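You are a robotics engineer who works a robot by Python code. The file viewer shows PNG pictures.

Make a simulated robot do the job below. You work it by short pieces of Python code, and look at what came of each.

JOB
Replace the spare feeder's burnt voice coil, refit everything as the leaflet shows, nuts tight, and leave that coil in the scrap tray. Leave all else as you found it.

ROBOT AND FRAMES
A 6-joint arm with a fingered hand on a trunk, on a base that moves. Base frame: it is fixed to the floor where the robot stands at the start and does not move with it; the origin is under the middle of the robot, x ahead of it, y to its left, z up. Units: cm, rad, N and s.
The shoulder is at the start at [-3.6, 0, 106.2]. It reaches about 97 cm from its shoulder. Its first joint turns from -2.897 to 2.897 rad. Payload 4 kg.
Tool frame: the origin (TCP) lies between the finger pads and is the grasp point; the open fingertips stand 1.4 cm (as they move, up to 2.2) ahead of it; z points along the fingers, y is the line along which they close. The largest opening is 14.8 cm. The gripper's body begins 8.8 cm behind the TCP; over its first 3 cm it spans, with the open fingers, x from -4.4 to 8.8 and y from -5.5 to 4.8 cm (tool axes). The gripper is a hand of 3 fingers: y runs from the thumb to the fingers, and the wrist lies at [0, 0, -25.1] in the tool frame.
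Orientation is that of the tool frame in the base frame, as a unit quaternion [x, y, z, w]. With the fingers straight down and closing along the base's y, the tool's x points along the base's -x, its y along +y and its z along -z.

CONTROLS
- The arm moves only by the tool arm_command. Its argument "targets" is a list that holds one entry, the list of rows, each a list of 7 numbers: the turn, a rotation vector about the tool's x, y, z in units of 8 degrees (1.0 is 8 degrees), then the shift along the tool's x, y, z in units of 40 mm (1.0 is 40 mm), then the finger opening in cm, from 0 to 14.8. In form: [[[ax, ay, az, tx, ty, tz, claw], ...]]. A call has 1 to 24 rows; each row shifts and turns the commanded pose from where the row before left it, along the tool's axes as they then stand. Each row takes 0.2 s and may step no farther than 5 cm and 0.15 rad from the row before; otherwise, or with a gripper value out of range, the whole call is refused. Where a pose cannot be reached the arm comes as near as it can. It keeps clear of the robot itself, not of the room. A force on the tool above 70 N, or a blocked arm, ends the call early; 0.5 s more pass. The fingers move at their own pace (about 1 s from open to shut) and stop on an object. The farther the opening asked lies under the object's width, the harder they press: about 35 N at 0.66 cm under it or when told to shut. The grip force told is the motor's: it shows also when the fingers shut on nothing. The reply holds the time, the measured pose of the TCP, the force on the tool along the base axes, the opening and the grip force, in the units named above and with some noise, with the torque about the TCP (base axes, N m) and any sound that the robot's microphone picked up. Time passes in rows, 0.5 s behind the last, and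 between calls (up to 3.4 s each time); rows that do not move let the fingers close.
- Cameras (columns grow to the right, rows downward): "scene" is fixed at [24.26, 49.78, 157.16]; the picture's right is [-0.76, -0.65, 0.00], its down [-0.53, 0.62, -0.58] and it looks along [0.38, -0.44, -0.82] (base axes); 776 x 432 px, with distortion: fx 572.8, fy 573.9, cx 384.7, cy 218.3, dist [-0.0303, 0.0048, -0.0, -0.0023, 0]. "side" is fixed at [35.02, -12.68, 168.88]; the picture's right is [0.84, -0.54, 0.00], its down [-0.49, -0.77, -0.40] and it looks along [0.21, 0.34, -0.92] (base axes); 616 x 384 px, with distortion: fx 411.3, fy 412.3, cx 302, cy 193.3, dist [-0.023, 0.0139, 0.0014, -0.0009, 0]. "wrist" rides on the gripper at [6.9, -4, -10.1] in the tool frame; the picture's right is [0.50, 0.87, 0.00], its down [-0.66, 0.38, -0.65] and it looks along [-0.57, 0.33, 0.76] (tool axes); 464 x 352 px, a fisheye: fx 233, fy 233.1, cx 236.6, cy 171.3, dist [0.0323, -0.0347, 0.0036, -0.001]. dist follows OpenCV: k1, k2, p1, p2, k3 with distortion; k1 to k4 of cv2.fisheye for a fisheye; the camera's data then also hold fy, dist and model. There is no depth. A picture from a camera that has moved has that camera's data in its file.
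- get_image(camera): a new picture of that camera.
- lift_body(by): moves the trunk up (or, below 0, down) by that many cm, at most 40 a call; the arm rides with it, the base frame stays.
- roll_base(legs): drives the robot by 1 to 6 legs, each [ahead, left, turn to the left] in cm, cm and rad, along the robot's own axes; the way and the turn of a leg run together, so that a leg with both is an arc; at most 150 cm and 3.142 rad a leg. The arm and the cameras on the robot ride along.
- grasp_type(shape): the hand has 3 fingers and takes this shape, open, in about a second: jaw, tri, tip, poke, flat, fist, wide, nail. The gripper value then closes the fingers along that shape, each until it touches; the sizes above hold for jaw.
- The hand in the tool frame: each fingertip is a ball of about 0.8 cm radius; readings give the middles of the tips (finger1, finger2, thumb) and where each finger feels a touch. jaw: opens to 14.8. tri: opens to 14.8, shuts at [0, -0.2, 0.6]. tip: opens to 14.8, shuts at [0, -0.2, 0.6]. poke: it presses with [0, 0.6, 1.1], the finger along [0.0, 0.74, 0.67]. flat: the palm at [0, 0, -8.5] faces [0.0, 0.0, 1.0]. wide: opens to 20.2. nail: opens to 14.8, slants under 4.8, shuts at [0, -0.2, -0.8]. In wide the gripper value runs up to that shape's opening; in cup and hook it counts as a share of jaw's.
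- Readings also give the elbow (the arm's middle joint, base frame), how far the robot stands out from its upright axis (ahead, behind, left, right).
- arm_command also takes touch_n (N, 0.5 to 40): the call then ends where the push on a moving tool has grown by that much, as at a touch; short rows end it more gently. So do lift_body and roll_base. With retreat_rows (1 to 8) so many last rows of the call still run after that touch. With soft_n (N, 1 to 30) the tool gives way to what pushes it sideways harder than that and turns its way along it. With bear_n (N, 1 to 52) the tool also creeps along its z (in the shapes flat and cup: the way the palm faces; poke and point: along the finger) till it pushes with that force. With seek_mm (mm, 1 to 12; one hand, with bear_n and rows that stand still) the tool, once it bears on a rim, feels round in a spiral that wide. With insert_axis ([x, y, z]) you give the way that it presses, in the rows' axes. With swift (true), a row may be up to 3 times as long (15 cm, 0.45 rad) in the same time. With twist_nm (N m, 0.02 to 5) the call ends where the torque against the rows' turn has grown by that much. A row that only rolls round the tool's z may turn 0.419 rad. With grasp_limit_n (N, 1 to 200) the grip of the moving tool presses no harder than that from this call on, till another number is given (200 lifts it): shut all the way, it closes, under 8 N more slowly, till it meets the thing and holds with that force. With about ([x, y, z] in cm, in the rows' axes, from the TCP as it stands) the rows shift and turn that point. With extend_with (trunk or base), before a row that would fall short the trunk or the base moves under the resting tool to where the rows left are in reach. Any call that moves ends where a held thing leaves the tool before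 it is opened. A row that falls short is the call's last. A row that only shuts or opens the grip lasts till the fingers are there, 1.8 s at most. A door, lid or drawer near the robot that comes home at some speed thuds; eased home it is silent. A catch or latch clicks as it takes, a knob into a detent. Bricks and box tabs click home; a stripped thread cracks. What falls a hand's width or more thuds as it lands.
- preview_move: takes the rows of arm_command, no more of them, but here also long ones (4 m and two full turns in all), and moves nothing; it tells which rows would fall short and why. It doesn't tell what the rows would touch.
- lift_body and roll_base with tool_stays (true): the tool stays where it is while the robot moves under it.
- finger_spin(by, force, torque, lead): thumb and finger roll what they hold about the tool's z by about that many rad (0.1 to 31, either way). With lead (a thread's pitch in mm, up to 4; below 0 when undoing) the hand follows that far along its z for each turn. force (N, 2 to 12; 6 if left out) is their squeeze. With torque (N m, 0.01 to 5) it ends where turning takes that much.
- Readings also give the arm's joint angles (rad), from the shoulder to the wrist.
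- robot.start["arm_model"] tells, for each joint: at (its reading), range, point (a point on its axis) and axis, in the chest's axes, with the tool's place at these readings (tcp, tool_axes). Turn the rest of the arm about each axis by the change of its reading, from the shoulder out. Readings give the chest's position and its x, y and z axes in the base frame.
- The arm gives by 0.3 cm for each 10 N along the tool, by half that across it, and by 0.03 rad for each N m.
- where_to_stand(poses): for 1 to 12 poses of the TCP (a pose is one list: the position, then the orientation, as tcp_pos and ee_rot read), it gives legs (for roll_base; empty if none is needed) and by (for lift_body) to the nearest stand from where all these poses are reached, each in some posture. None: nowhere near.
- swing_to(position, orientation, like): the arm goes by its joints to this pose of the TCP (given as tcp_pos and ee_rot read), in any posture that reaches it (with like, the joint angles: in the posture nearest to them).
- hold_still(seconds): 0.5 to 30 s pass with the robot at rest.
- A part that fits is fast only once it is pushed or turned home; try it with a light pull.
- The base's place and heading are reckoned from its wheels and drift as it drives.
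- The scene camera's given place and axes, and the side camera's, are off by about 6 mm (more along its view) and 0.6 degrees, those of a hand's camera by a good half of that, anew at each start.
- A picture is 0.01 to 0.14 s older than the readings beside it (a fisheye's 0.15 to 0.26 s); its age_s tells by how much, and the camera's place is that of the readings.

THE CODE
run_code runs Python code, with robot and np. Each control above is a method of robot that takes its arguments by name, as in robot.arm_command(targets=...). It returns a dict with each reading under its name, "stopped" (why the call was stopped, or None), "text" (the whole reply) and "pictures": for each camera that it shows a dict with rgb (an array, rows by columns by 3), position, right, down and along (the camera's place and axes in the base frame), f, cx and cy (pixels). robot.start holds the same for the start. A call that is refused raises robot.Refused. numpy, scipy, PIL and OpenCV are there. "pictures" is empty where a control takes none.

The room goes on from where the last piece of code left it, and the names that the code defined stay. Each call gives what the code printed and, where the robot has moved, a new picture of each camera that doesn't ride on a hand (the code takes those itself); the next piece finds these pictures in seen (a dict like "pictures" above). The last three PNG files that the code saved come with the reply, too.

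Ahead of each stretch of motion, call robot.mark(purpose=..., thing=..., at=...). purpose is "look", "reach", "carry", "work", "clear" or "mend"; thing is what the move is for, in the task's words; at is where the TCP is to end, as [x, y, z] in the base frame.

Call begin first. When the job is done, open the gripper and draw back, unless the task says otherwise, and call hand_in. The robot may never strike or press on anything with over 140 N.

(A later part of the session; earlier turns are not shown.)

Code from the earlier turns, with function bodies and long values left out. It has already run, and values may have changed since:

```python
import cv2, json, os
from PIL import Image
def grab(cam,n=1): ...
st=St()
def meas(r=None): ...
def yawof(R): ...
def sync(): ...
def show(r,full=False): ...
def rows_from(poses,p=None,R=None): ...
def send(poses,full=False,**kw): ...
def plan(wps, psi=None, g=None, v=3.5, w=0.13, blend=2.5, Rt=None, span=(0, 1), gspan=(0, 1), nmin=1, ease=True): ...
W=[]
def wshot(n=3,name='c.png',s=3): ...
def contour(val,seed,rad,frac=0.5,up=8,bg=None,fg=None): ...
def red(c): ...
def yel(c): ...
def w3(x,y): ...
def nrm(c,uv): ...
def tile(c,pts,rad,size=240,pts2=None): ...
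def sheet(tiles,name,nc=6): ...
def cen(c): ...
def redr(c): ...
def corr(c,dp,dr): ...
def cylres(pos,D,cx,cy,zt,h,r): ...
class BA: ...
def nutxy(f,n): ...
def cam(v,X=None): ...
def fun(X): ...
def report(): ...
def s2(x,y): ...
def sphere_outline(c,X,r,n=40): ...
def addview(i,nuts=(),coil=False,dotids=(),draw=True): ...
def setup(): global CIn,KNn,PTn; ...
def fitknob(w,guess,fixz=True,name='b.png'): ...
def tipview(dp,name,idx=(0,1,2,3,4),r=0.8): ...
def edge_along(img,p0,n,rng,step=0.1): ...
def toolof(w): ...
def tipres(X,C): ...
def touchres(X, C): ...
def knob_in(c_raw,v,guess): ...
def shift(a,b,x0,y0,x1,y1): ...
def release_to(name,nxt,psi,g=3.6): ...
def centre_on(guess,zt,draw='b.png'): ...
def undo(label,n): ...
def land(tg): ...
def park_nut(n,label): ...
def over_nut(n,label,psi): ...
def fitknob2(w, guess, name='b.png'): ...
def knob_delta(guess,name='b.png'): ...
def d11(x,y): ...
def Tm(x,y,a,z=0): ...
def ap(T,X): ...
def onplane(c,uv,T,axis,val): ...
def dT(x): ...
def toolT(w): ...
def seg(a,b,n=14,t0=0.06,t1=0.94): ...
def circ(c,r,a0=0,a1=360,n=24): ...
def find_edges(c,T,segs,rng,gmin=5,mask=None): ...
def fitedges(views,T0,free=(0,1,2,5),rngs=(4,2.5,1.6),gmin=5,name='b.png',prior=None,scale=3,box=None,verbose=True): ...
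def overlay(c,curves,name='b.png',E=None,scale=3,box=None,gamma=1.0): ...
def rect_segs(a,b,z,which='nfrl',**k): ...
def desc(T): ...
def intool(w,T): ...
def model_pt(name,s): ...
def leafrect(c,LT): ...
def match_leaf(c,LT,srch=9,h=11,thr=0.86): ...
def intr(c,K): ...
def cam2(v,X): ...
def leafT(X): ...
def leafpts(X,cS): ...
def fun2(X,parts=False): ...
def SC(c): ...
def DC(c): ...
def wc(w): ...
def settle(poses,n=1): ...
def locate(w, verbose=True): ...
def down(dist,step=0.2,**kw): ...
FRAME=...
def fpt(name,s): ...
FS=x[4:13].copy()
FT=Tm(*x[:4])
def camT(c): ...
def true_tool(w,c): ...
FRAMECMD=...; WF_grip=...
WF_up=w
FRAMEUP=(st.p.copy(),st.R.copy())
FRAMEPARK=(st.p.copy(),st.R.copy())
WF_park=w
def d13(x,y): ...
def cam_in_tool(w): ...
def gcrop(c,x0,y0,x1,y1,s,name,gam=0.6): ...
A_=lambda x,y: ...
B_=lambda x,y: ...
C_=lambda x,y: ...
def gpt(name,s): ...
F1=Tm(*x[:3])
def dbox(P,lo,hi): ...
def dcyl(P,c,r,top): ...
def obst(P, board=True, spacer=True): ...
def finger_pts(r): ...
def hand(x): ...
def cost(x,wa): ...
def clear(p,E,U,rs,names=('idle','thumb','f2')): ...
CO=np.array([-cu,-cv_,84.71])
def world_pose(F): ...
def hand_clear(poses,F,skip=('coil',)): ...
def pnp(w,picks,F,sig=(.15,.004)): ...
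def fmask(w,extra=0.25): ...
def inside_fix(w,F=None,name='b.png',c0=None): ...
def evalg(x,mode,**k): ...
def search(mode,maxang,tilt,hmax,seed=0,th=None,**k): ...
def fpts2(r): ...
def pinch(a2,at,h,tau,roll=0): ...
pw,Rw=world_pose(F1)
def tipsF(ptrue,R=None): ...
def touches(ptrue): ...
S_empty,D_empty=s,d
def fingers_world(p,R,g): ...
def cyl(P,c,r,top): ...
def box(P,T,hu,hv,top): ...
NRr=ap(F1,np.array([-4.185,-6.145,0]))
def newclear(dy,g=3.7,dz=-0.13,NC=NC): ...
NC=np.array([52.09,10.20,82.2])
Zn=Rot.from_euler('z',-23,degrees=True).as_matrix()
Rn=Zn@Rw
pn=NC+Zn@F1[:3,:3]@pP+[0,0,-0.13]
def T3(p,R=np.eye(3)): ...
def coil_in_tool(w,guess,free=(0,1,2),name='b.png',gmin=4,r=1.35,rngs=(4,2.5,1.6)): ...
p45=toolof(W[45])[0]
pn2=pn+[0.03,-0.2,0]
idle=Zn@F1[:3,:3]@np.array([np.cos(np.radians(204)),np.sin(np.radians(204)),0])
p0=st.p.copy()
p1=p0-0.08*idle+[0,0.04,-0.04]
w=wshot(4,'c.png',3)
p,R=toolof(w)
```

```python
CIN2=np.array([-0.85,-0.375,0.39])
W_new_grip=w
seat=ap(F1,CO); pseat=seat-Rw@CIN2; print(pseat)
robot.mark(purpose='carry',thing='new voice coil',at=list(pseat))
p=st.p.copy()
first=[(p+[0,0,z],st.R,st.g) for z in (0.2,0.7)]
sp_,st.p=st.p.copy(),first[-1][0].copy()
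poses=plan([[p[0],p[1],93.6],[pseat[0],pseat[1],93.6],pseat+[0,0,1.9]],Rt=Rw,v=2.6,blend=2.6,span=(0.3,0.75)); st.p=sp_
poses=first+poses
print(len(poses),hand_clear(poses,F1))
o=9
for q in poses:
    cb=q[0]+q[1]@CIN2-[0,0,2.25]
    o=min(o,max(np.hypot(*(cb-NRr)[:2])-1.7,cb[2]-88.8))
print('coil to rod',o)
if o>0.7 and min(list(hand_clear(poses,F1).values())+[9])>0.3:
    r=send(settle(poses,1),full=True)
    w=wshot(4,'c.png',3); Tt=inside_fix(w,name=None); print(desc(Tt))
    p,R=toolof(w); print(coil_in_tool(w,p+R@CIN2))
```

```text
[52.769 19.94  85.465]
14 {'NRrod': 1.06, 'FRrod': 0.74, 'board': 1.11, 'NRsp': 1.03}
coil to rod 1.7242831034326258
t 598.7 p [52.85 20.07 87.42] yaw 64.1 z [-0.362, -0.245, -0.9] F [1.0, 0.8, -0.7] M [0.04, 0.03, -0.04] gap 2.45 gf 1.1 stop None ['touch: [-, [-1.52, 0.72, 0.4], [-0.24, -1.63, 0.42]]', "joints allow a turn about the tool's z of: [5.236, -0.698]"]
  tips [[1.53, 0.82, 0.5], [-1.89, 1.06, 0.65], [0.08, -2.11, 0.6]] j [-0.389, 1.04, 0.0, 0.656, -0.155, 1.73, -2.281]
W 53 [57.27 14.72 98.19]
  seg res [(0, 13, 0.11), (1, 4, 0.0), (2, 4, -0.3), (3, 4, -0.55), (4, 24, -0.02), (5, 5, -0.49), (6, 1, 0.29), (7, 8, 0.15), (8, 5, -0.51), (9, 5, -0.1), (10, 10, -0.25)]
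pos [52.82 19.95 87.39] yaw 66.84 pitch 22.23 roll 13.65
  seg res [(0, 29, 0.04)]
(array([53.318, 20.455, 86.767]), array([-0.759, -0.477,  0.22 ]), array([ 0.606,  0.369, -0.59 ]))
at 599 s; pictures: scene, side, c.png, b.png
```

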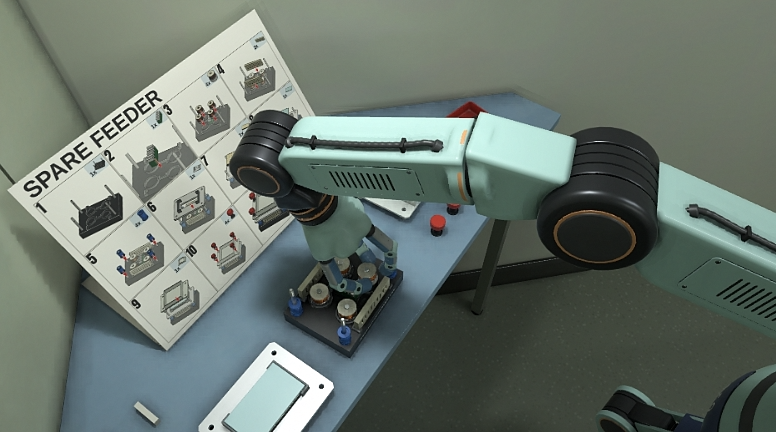

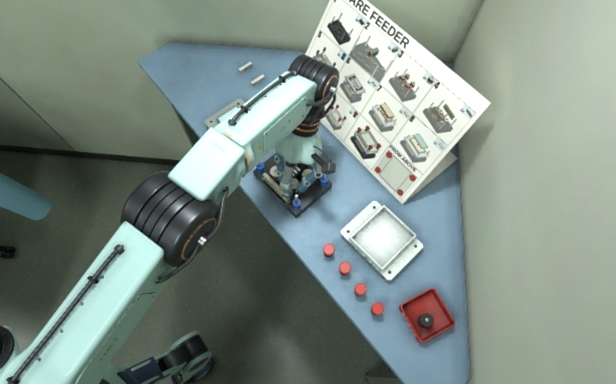

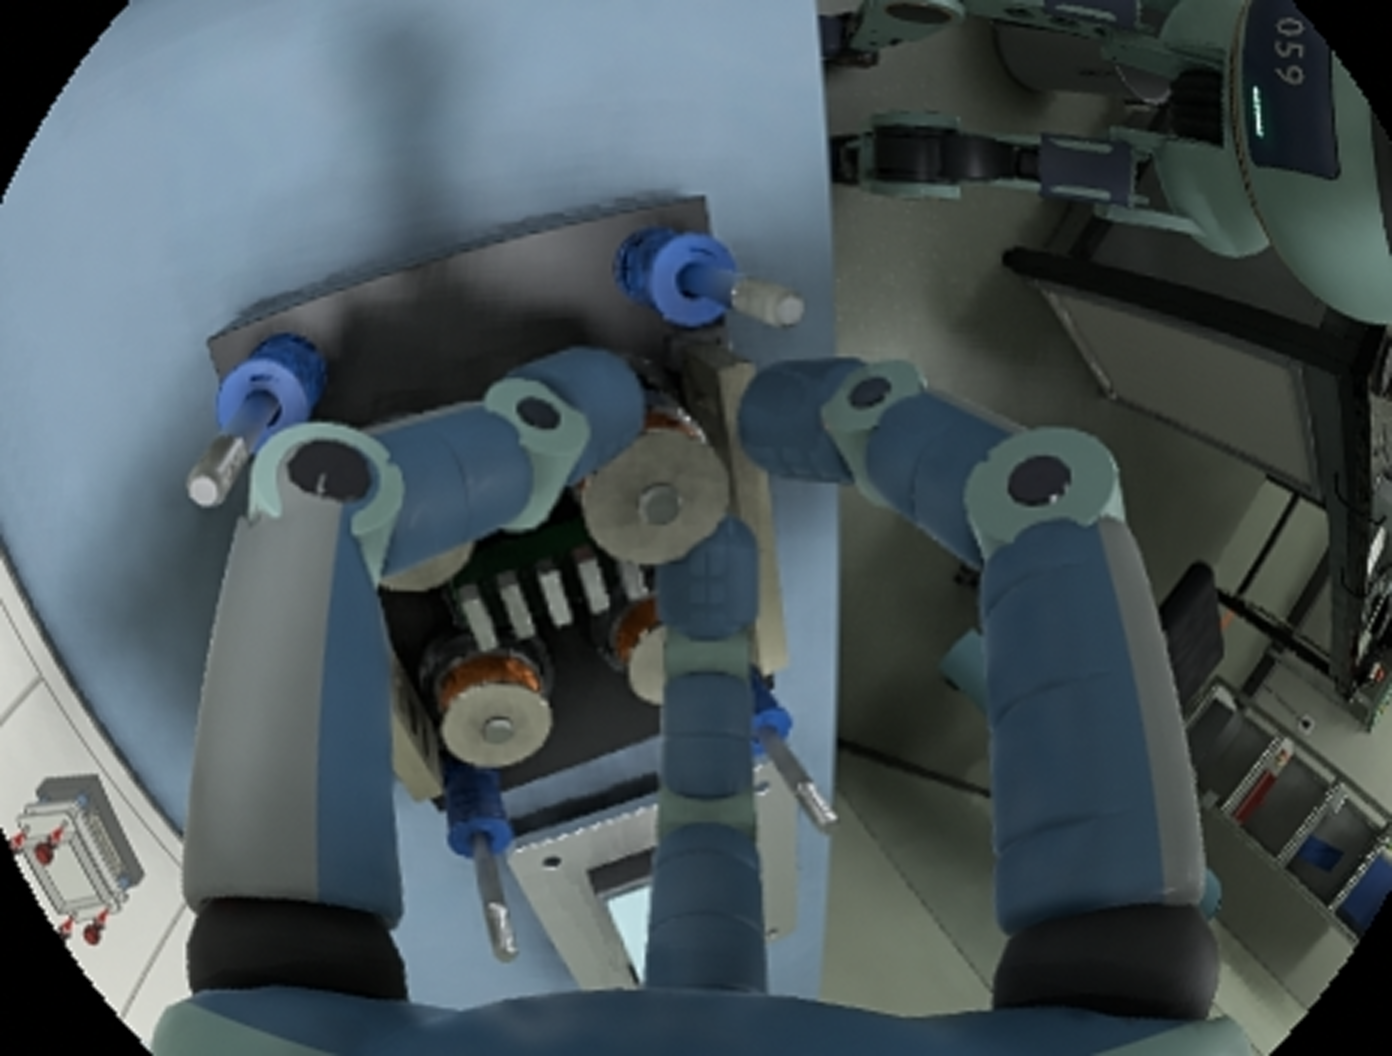

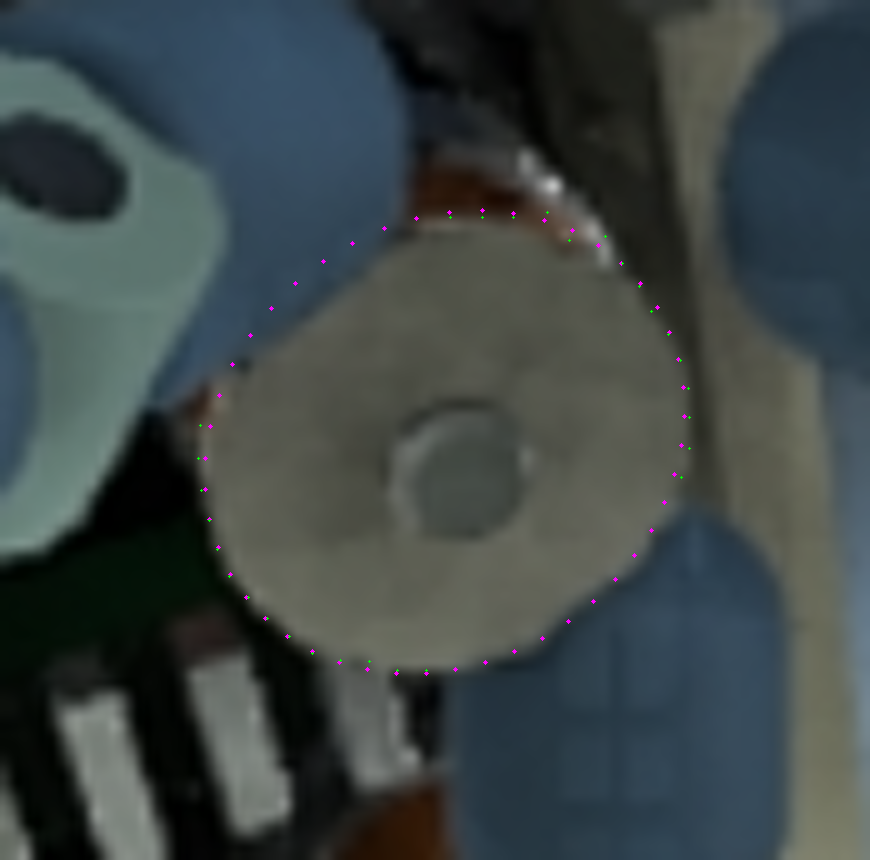

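```python
s=grab('scene',8); d=grab('side',8)
print('seat',seat)
Se=SC(S_empty)
Tr=fitedges([(Se,[circ([0,0,0],1.78,n=40)])],T3([seat[0],seat[1],82.9]),free=(0,1),rngs=(1.5,1.0),gmin=3,name=None); print('ring outer',desc(Tr))
for rr in (1.45,1.5,1.55):
    Ti=fitedges([(Se,[circ([0,0,0],rr,n=40)])],T3([seat[0],seat[1],82.9]),free=(0,1),rngs=(1.2,1.0),gmin=3,name=None); print('ring inner',rr,desc(Ti))
Tc=fitedges([(SC(s),[circ([0,0,0],1.35,n=40)]),(DC(d),[circ([0,0,0],1.35,n=40)])],T3([53.37,20.4,86.63]),free=(0,1,2),rngs=(2,1.2),gmin=4,name='a.png'); print('flange',desc(Tc))
c=Tc[:3,3]
overlay(SC(s),[circ(c,1.35,n=40)[0],circ(c-[0,0,2.22],1.35,n=40)[0],circ([seat[0],seat[1],82.9],1.5,n=40)[0]],'b.png',gamma=0.7)
p,R=toolof(w); cw=p+np.array([0.55,0.45,-0.755])
ov=[circ(cw,1.35,n=40)[0],circ(cw-[0,0,2.22],1.35,n=40)[0]]
i1=overlay(wc(w),ov,None,box=(185,120,255,200),scale=9,gamma=0.7)
p2,R2=toolof(W_new_grip); cw2=p2+np.array([0.629,0.227,-0.755])
i2=overlay(wc(W_new_grip),[circ(cw2,1.35,n=40)[0],circ(cw2-[0,0,2.22],1.35,n=40)[0]],None,box=(185,120,255,200),scale=9,gamma=0.7)
Image.fromarray(np.hstack([i2,i1])).save('c.png')
```

```text
seat [53.257 20.394 84.71 ]
  seg res [(0, 40, -0.21)]
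ring outer pos [53.31 20.32 82.9 ] yaw 0.00 pitch 0.00 roll 0.00
  seg res [(0, 40, 0.01)]
ring inner 1.45 pos [53.3  20.35 82.9 ] yaw 0.00 pitch 0.00 roll 0.00
  seg res [(0, 39, -0.01)]
ring inner 1.5 pos [53.26 20.4  82.9 ] yaw 0.00 pitch 0.00 roll 0.00
  seg res [(0, 39, -0.02)]
ring inner 1.55 pos [53.24 20.47 82.9 ] yaw 0.00 pitch 0.00 roll 0.00
  seg res [(0, 40, -0.1)]
  seg res [(0, 40, -0.2)]
flange pos [53.42 20.49 86.7 ] yaw 0.00 pitch 0.00 roll 0.00
at 599 s; pictures: a.png, b.png, c.png
```

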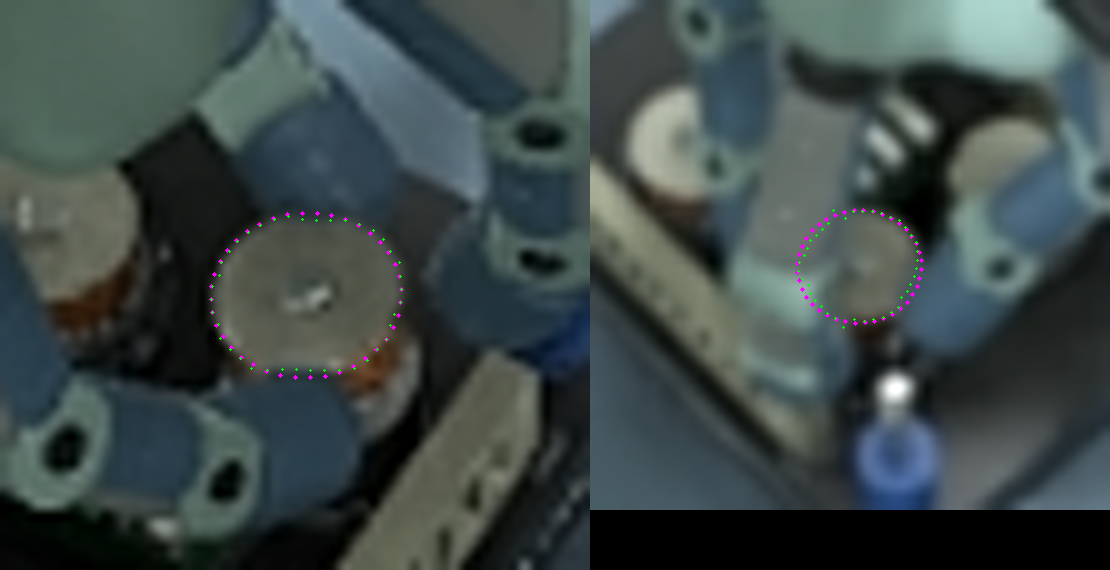

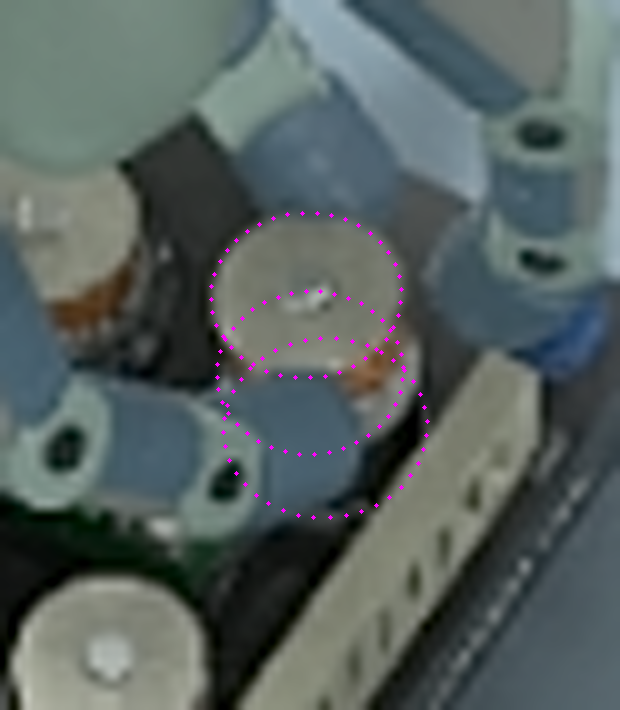

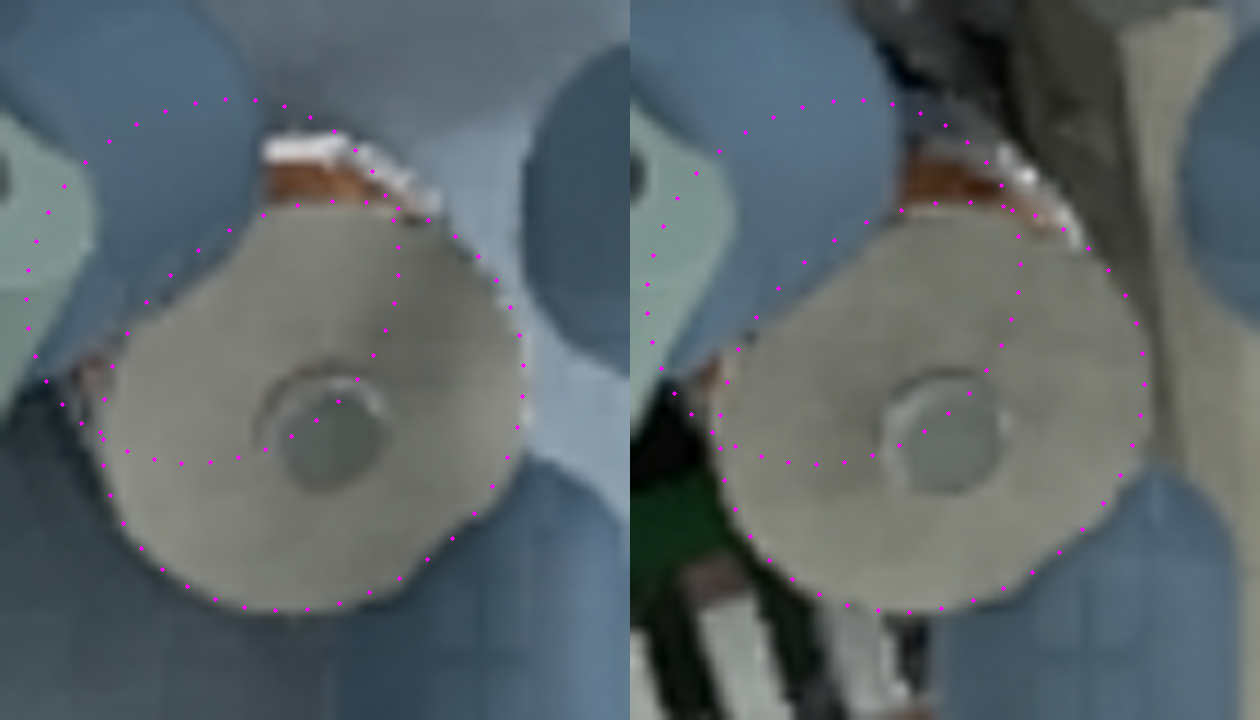

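```python
robot.mark(purpose='carry',thing='new voice coil',at=list(pseat))
print(st.p)
p0=st.p.copy()
r=send([(p0-[0,0,z],st.R,st.g) for z in (0.45,0.9,1.2,1.4,1.55,1.7,1.85,2.0)],touch_n=1.6,full=True)
w=wshot(4,'c.png',3); Tt=inside_fix(w,name=None); print(desc(Tt))
p,R=toolof(w); print(coil_in_tool(w,p+R@CIN2,name=None))
s=grab('scene',8); d=grab('side',8)
Tc=fitedges([(SC(s),[circ([0,0,0],1.35,n=40)]),(DC(d),[circ([0,0,0],1.35,n=40)])],T3([53.37,20.4,Tt[2,3]-0.72]),free=(0,1,2),rngs=(2,1.2),gmin=4,name=None); print('flange',desc(Tc))
overlay(SC(s),[circ(seat,1.35,n=40)[0],circ([seat[0],seat[1],82.9],1.5,n=40)[0]],'b.png',gamma=0.6)
```

```text
[52.769 19.94  87.365]
t 600.8 p [52.91 20.11 85.76] yaw 64.1 z [-0.362, -0.245, -0.9] F [0.5, 0.2, -0.8] M [-0.01, -0.01, 0.0] gap 2.42 gf 0.5 stop stopped in row 8: the force on the tool changed by as much as was asked; the commanded pose now lies on the row's line, as far along as the tool got ['touch: [-, [-1.45, 0.75, 0.47], [-0.24, -1.57, 0.42]]', "joints allow a turn about the tool's z of: [5.236, -0.698]", "stopped in row 8: the force on the tool changed by as much as was asked; the commanded pose now lies on the row's line, as far along as the tool got"]
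  tips [[1.44, 0.85, 0.51], [-1.89, 1.06, 0.65], [-0.01, -2.12, 0.69]] j [-0.387, 1.061, 0.0, 0.665, -0.154, 1.702, -2.278]
W 54 [57.26 14.82 96.58]
  seg res [(0, 12, 0.12), (1, 15, -0.03), (2, 4, -0.45), (4, 24, -0.04), (6, 6, 0.02), (7, 8, 0.32), (8, 3, -0.29), (9, 6, 0.21), (10, 10, -0.1), (11, 1, -0.35)]
pos [52.82 19.98 85.64] yaw 66.86 pitch 22.23 roll 13.65
  seg res [(0, 30, -0.02)]
(array([53.251, 20.619, 84.98 ]), array([-0.86 , -0.438,  0.385]), array([ 0.55 ,  0.434, -0.767]))
  seg res [(0, 40, -0.14)]
  seg res [(0, 39, -0.3)]
flange pos [53.38 20.51 84.97] yaw 0.00 pitch 0.00 roll 0.00
at 601 s; pictures: scene, side, c.png, b.png
```

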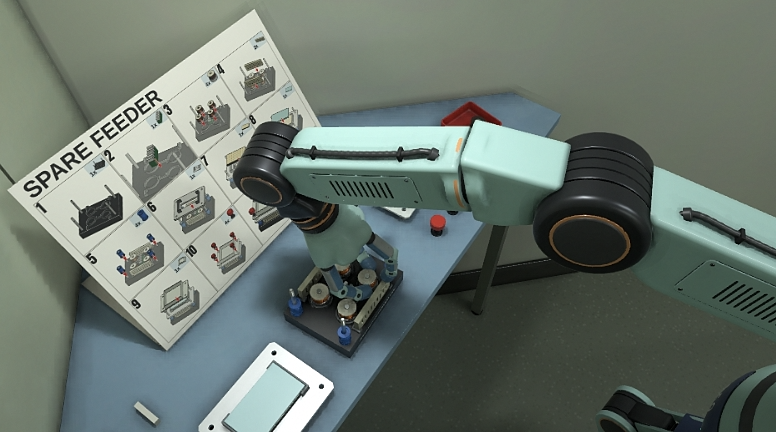

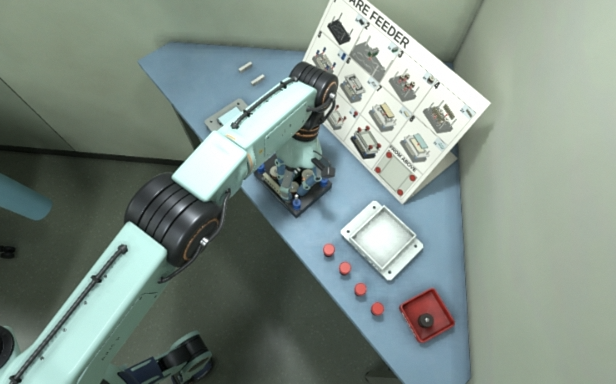

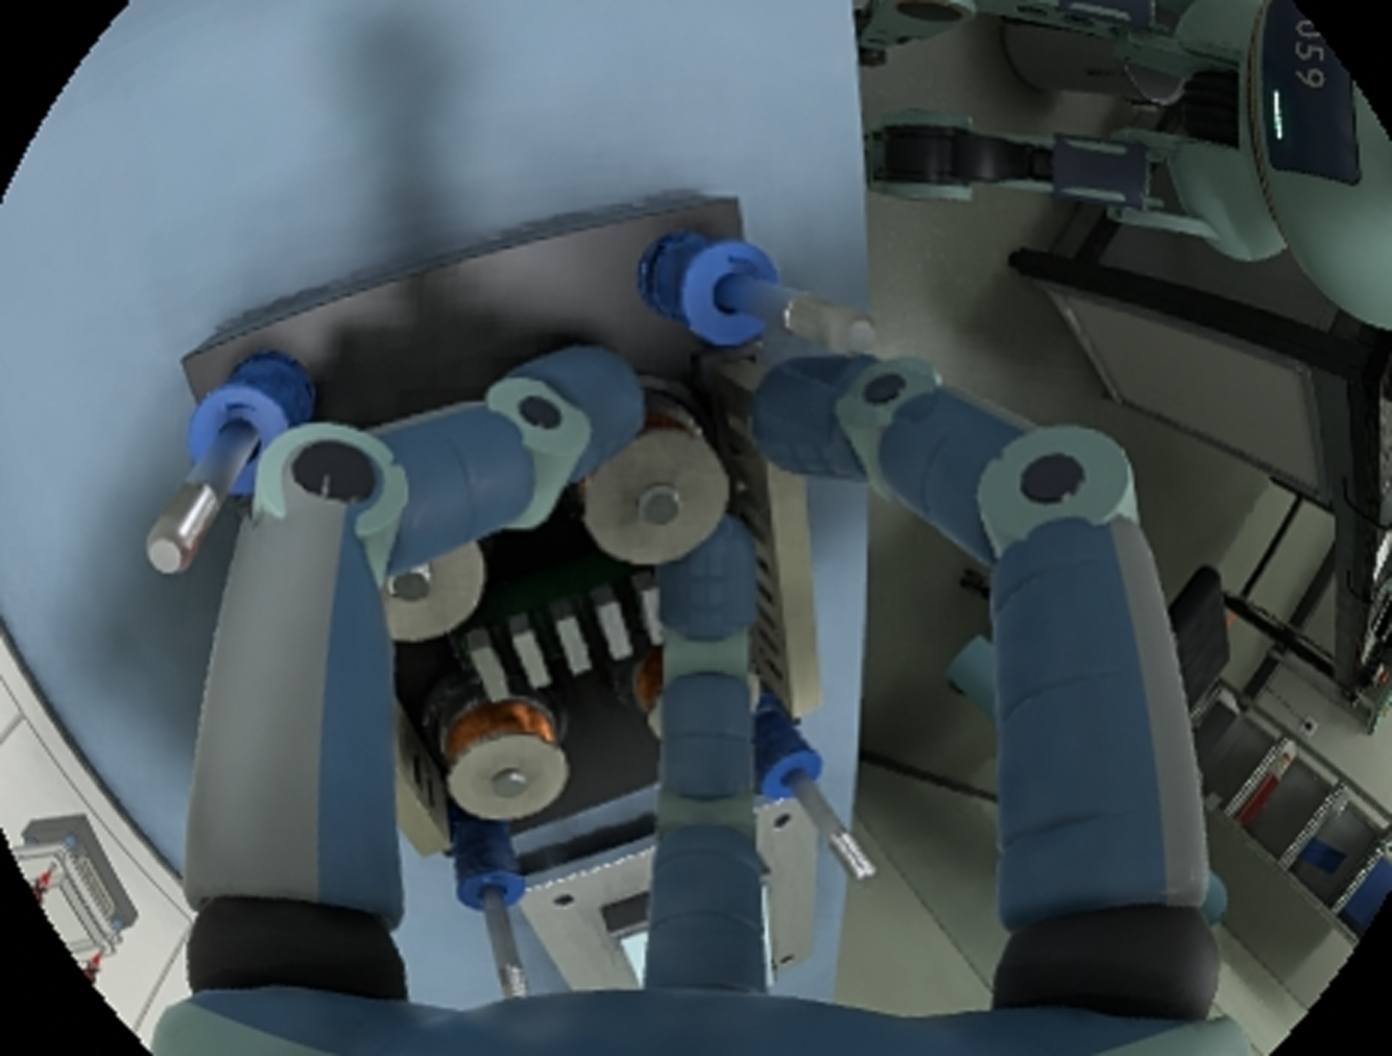

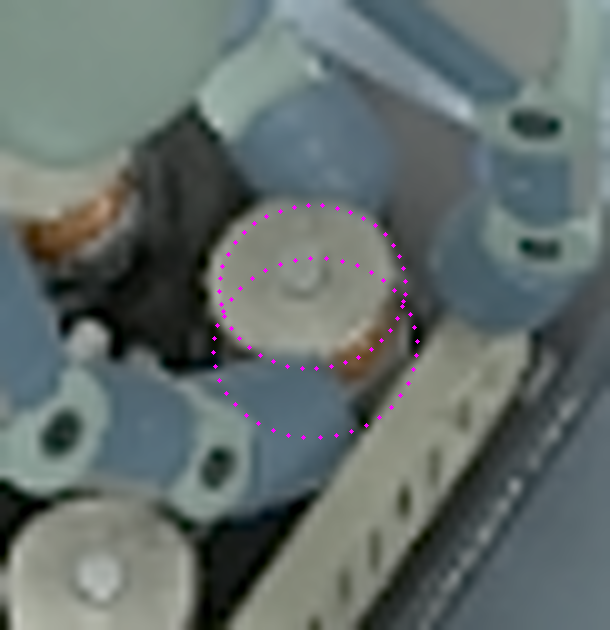

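```python
idl=F1[:3,:3]@np.array([np.cos(np.radians(204)),np.sin(np.radians(204)),0])
pr=np.array([52.769,19.94,85.56])+0.17*idl
st.p=np.array([52.769,19.94,85.64]); st.R=Rw.copy()
robot.mark(purpose='clear',thing='new voice coil',at=list(pr))
r=send([(pr,Rw,2.5),(pr,Rw,2.5),(pr+0.06*idl,Rw,3.4),(pr+0.06*idl,Rw,3.4)],full=True)
w=wshot(4,'c.png',3); Tt=inside_fix(w,name=None); print(desc(Tt))
p,R=toolof(w); X=coil_in_tool(w,p+R@CIN2,name=None); print(X, 'true',Tt[:3,3]+X[2],seat)
s=grab('scene',8); d=grab('side',8)
Tc=fitedges([(SC(s),[circ([0,0,0],1.35,n=40)]),(DC(d),[circ([0,0,0],1.35,n=40)])],T3(seat),free=(0,1,2),rngs=(2,1.2),gmin=4,name=None); print('flange',desc(Tc))
overlay(SC(s),[circ(seat,1.35,n=40)[0],circ([seat[0],seat[1],82.9],1.5,n=40)[0]],'b.png',gamma=0.6)
```

```text
t 602.4 p [52.74 19.94 85.66] yaw 64.1 z [-0.362, -0.245, -0.9] F [0.8, -1.1, 1.1] M [0.03, 0.01, 0.0] gap 3.42 gf 0.0 stop None ['touch: [-, [-4.45, 2.14, -0.49], -]', "joints allow a turn about the tool's z of: [5.236, -0.698]"]
  tips [[1.94, 1.21, 0.5], [-2.2, 1.36, 0.61], [-0.02, -2.72, 0.57]] j [-0.386, 1.049, 0.0, 0.691, -0.154, 1.684, -2.278]
W 55 [57.03 14.54 96.33]
  seg res [(0, 16, 0.05), (1, 17, -0.1), (2, 4, -0.45), (4, 24, -0.15), (5, 2, -0.1), (6, 10, -0.1), (7, 8, 0.36), (8, 4, -0.32), (9, 4, 0.09), (10, 10, -0.12), (11, 2, -0.41)]
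pos [52.64 19.77 85.54] yaw 66.86 pitch 22.23 roll 13.65
  seg res [(0, 41, 0.0)]
(array([53.015, 20.517, 84.572]), array([-1.069, -0.384,  0.485]), array([ 0.544,  0.612, -0.924])) true [53.182 20.383 84.613] [53.257 20.394 84.71 ]
  seg res [(0, 40, -0.01)]
  seg res [(0, 40, -0.21)]
flange pos [53.26 20.36 84.72] yaw 0.00 pitch 0.00 roll 0.00
at 603 s; pictures: scene, side, c.png, b.png
```

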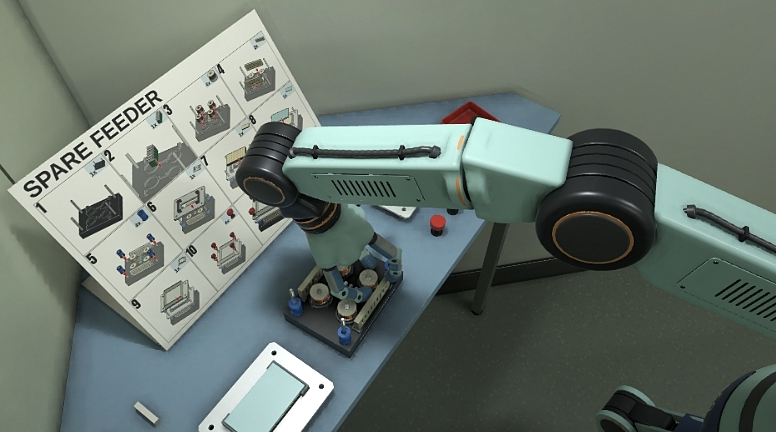

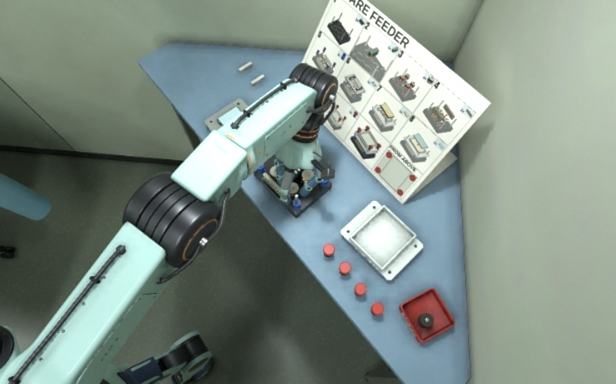

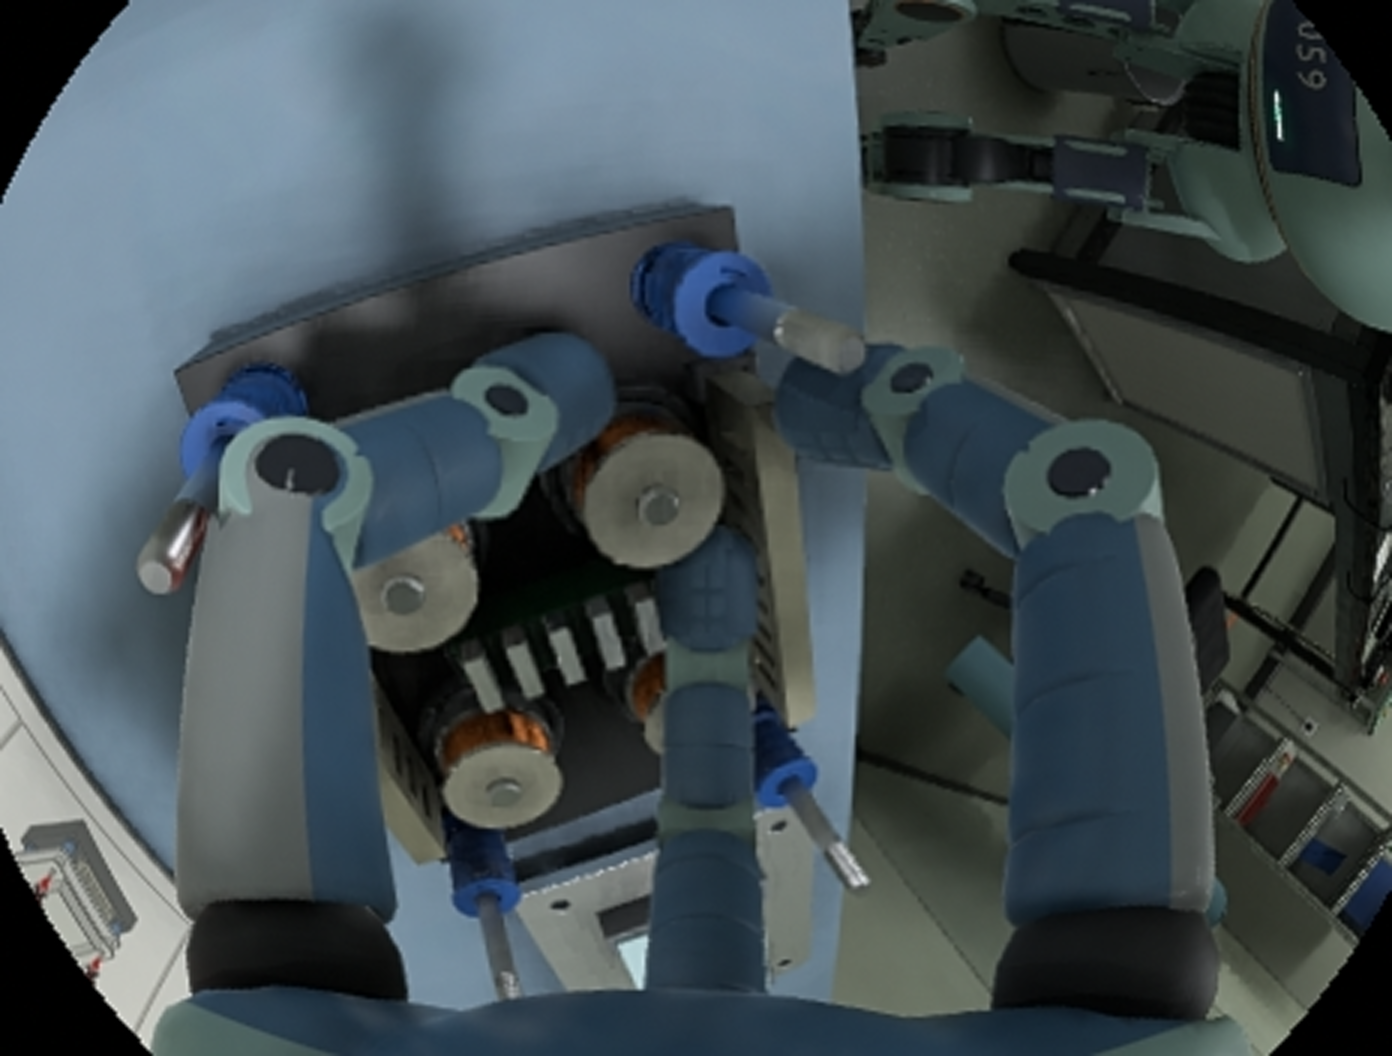

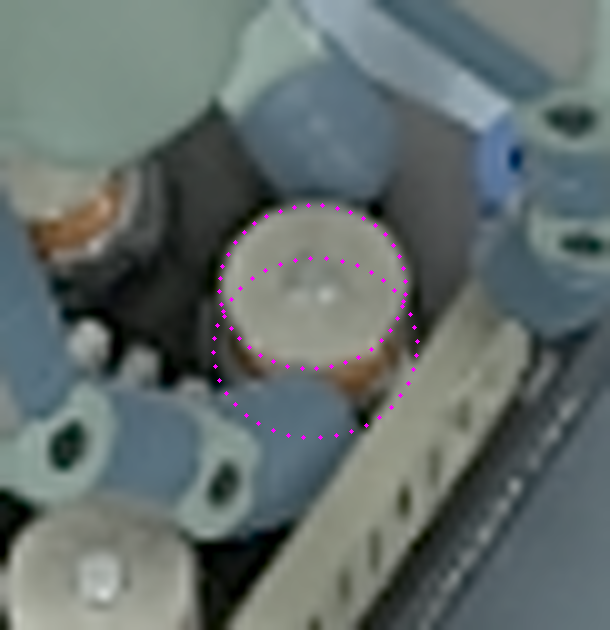

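```python
print('FRAMEPARK',FRAMEPARK,'FRAMECMD',FRAMECMD,'FRAMEUP',FRAMEUP)
print('FS',FS); print('FT',FT); print(len(FRAME))
for k,v in list(globals().items()):
    if k.startswith(('WF_','SF_','WT_','ST_','FRAME','TRAY')): print(k,type(v).__name__, (np.round(toolof(v)[0],2),round(float(np.degrees(yawof(toolof(v)[1]))),2)) if isinstance(v,dict) and 'tcp' in v else '')
for i,sg in enumerate(FRAME): print(i,np.round(sg[0][0],2),np.round(sg[0][-1],2),len(sg[0]))
```

```text
FRAMEPARK (array([51.36, 41.2 , 82.11]), array([[-0.993, -0.118, -0.   ],
       [-0.118,  0.993, -0.   ],
       [-0.   ,  0.   , -1.   ]])) FRAMECMD (array([55.177, 22.714, 86.04 ]), array([[-0.983, -0.181, -0.   ],
       [-0.181,  0.983,  0.   ],
       [-0.   ,  0.   , -1.   ]])) FRAMEUP (array([55.177, 22.714, 90.14 ]), array([[-0.983, -0.181, -0.   ],
       [-0.181,  0.983,  0.   ],
       [-0.   ,  0.   , -1.   ]]))
FS [ 2.969  5.661  7.36   0.524  2.762  4.667  1.481 -0.025 -0.012]
FT [[ 0.984 -0.18   0.    55.041]
 [ 0.18   0.984  0.    23.682]
 [ 0.     0.     1.    85.79 ]
 [ 0.     0.     0.     1.   ]]
7
TRAY list 
TRAYCMD tuple 
WT_open dict (array([55.12, 23.69, 89.56]), 10.33)
WT_grip dict (array([55.22, 23.89, 89.52]), 10.33)
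WT_up dict (array([55.16, 23.92, 93.51]), 10.33)
TRAYUP tuple 
ST_up dict 
TRAYPARK tuple 
TRAY_T ndarray 
WT_park dict (array([64.06,  0.97, 83.77]), 10.33)
FRAME list 
WF_above dict (array([55.3 , 22.79, 87.76]), 10.21)
WF_open dict (array([55.24, 22.8 , 86.06]), 10.33)
FRAMECMD tuple 
WF_grip dict (array([55.25, 22.68, 86.1 ]), 10.21)
WF_up dict (array([55.28, 22.78, 90.26]), 10.33)
FRAMEUP tuple 
SF_up dict 
FRAMEPARK tuple 
WF_park dict (array([51.5 , 41.32, 81.99]), 6.88)
0 [ 5.65 -5.81  0.  ] [5.65 5.81 0.  ] 14
1 [-4.31 -7.35  0.  ] [ 4.31 -7.35  0.  ] 14
2 [-4.31  7.35  0.  ] [4.31 7.35 0.  ] 14
3 [-2.75 -4.14  1.3 ] [-2.75  4.14  1.3 ] 14
4 [ 2.75 -4.14  1.3 ] [2.75 4.14 1.3 ] 14
5 [-2.42 -4.7   1.3 ] [ 2.42 -4.7   1.3 ] 14
6 [-2.42  4.7   1.3 ] [2.42 4.7  1.3 ] 14
at 603 s; pictures: none, as the robot has not moved
```

```python
pp,Rp=FRAMEPARK; psiP=yawof(Rp); evp=np.array([-np.sin(psiP),np.cos(psiP),0]); eup=np.array([np.cos(psiP),np.sin(psiP),0])
T0=Tm(*(pp+1.15*evp)[:2],psiP,81.8)
PL=rect_segs if False else None
FR_all=FRAME+[seg([-5.65,-5.81,0],[-5.65,5.81,0],14)] if 'seg' in globals() else FRAME
TFP=fitedges([(SC(S_empty),FR_all),(DC(D_empty),FR_all)],T0,free=(0,1,2,5),rngs=(3,2,1.3),name='a.png'); print(desc(TFP), 'guess',desc(T0))
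for nm in ('WF_open','WF_grip','WF_up','WF_park'):
    w_=globals()[nm]; p,R=toolof(w_); ps_=yawof(R)
    T=fitedges([(wc(w_),FRAME,fmask(w_))],Tm(*(p+1.05*np.array([-np.sin(ps_),np.cos(ps_),0]))[:2],ps_,p[2]-0.3),free=(0,1,2,5),rngs=(4,2.5,1.5),name=None,verbose=False)
    print(nm,desc(intool(w_,T)))
Image.fromarray(cv2.resize(np.hstack([WF_grip['rgb'],WF_up['rgb']]),None,fx=1.6,fy=1.6,interpolation=cv2.INTER_CUBIC)).save('b.png')
Image.fromarray(cv2.resize(WF_park['rgb'],None,fx=2.5,fy=2.5,interpolation=cv2.INTER_CUBIC)).save('c.png')
```

```text
seg res [(0, 14, -0.4), (1, 14, 0.14), (3, 10, 0.2), (4, 14, 0.6), (5, 14, -0.07), (6, 4, -0.56), (7, 6, -0.26)]
  seg res [(0, 14, -0.1), (1, 14, 0.64), (2, 14, -0.01), (3, 14, 0.1), (4, 14, 0.3), (5, 14, 0.04), (6, 14, -0.31), (7, 14, -0.1)]
pos [51.28 42.25 81.9 ] yaw 6.84 pitch 0.00 roll 0.00 guess pos [51.22 42.34 81.8 ] yaw 6.80 pitch 0.00 roll 0.00
WF_open pos [ 0.01  0.89 -0.32] yaw -0.12 pitch -0.11 roll -0.01
WF_grip pos [-0.02  0.98 -0.21] yaw -0.16 pitch -0.12 roll 0.10
WF_up pos [-0.05  1.12 -0.29] yaw -0.27 pitch -0.12 roll 0.10
WF_park pos [-0.22  1.23 -0.19] yaw -0.19 pitch -0.22 roll -0.24
at 603 s; pictures: b.png, c.png
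```

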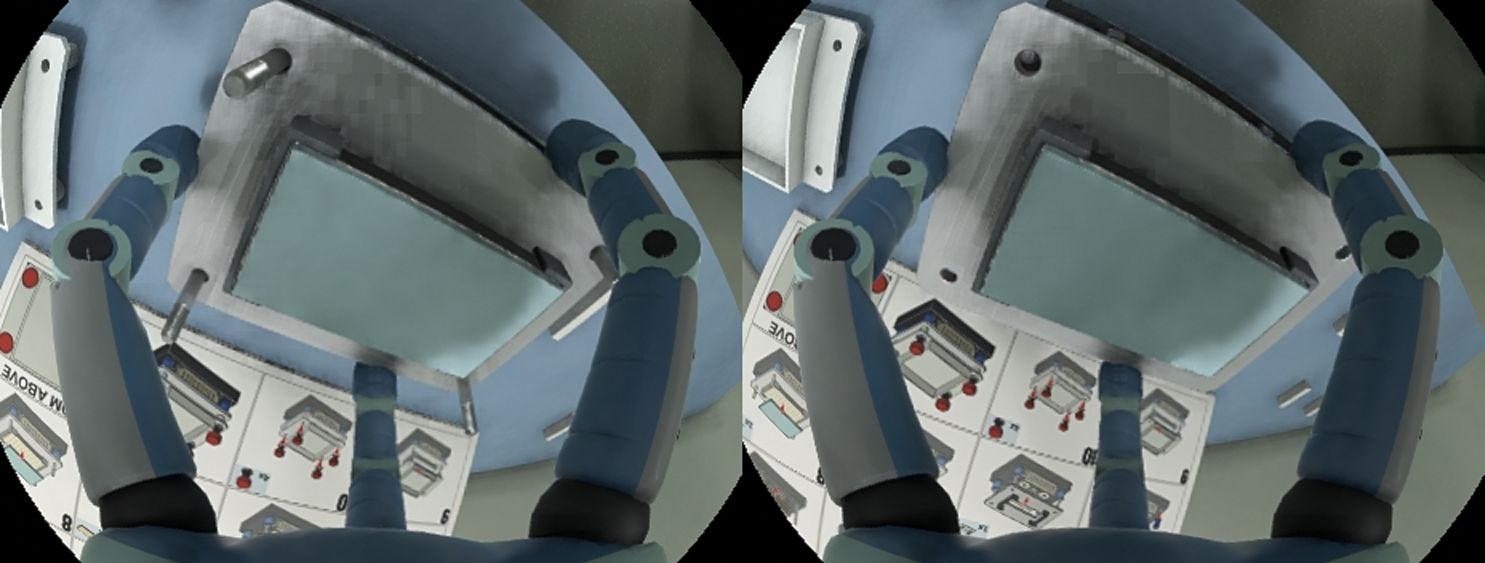

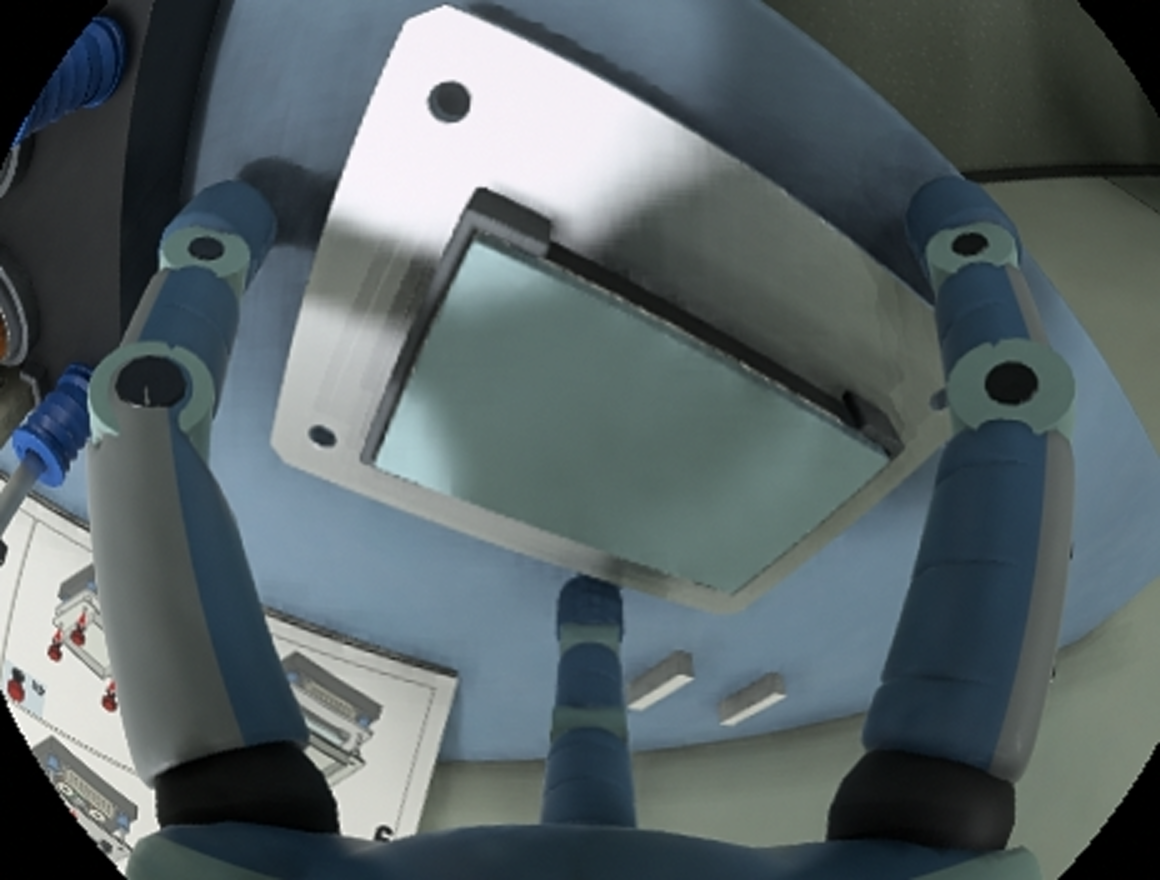

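```python
pg=pp+0.12*evp-0.04*eup
p=st.p.copy()
robot.mark(purpose='reach',thing='frame plate with LED panel and glass',at=list(pg))
poses=plan([[p[0]-0.03,p[1]+0.08,94.0],[pg[0],pg[1],94.0],pg+[0,0,1.9]],Rt=Rp,g=14.8,v=3.6,blend=3.0,span=(0.17,0.72),gspan=(0.22,0.65))
print(len(poses),hand_clear(poses[:5],F1))
RODS=[ap(F1,np.array([a*4.185,b*6.145,0])) for a in(-1,1) for b in (-1,1)]
def fingers_gen(p,R,g):
    r=g/2+.8; out=[]
    a=np.array([r,.6]); b=np.array([np.interp(r,[2.5,5.8,8.2],[3.5,6.06,7.65]) if r>2.5 else r+1,-1.35]); d=np.array([np.interp(r,[2.5,3.25,5.8,8.2],[5.44,5.84,6.59,6.46]) if r>2.5 else r+2.9,-4.1]); f_=np.array([3.8,-9.])
    t=np.linspace(0,1,8)[:,None]; q=np.vstack([a+(b-a)*t,b+(d-b)*t,d+(f_-d)*t])
    for an in (30,150,270):
        e=R@[np.cos(np.radians(an)),np.sin(np.radians(an)),0]; out.append(p+q[:,:1]*e+q[:,1:]*R[:,2])
    return np.vstack(out)
cl=[round(min(cyl(fingers_gen(*q),c,.32,88.8).min() for c in RODS)-1.05,1) for q in poses]; print(cl)
if min(cl[2:])>0.5:
    r=send(settle(poses,1),full=True)
    w=wshot(4,'c.png',3); p,R=toolof(w)
    T=fitedges([(wc(w),FRAME,fmask(w))],TFP,free=(0,1,2,5),rngs=(4,2.5,1.5),name='b.png'); print(desc(T)); print(desc(intool(w,T)))
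```

```text
18 {'term': 0.55, 'NLcoil': 1.16, 'NRrod': 1.05, 'FRrod': 0.24, 'board': 0.34}
[np.float64(0.2), np.float64(0.9), np.float64(1.7), np.float64(3.0), np.float64(4.7), np.float64(3.6), np.float64(4.3), np.float64(5.4), np.float64(5.7), np.float64(5.2), np.float64(4.7), np.float64(4.5), np.float64(4.5), np.float64(3.8), np.float64(3.6), np.float64(3.6), np.float64(3.6), np.float64(3.6)]
t 606.6 p [51.27 41.38 84.19] yaw 6.8 z [-0.004, 0.002, -1.0] F [0.0, -0.2, 0.0] M [0.0, -0.03, 0.01] gap 14.73 gf 0.0 stop None ["joints allow a turn about the tool's z of: [4.014, -1.92]"]
  tips [[7.11, 4.13, 0.6], [-7.1, 4.08, 0.6], [0.02, -8.26, 0.59]] j [-0.656, 0.99, 0.0, 0.831, -0.11, 1.185, -0.998]
W 56 [44.94 36.48 94.23]
  seg res [(0, 14, -0.15), (1, 14, -0.16), (2, 11, 0.49), (3, 14, 0.02), (4, 4, 1.28), (5, 14, 0.15), (6, 14, -0.73)]
pos [51.11 42.39 81.96] yaw 6.85 pitch 0.00 roll 0.00
pos [-0.13  1.07 -2.18] yaw 0.08 pitch -0.22 roll -0.13
at 607 s; pictures: scene, side, c.png, b.png
```

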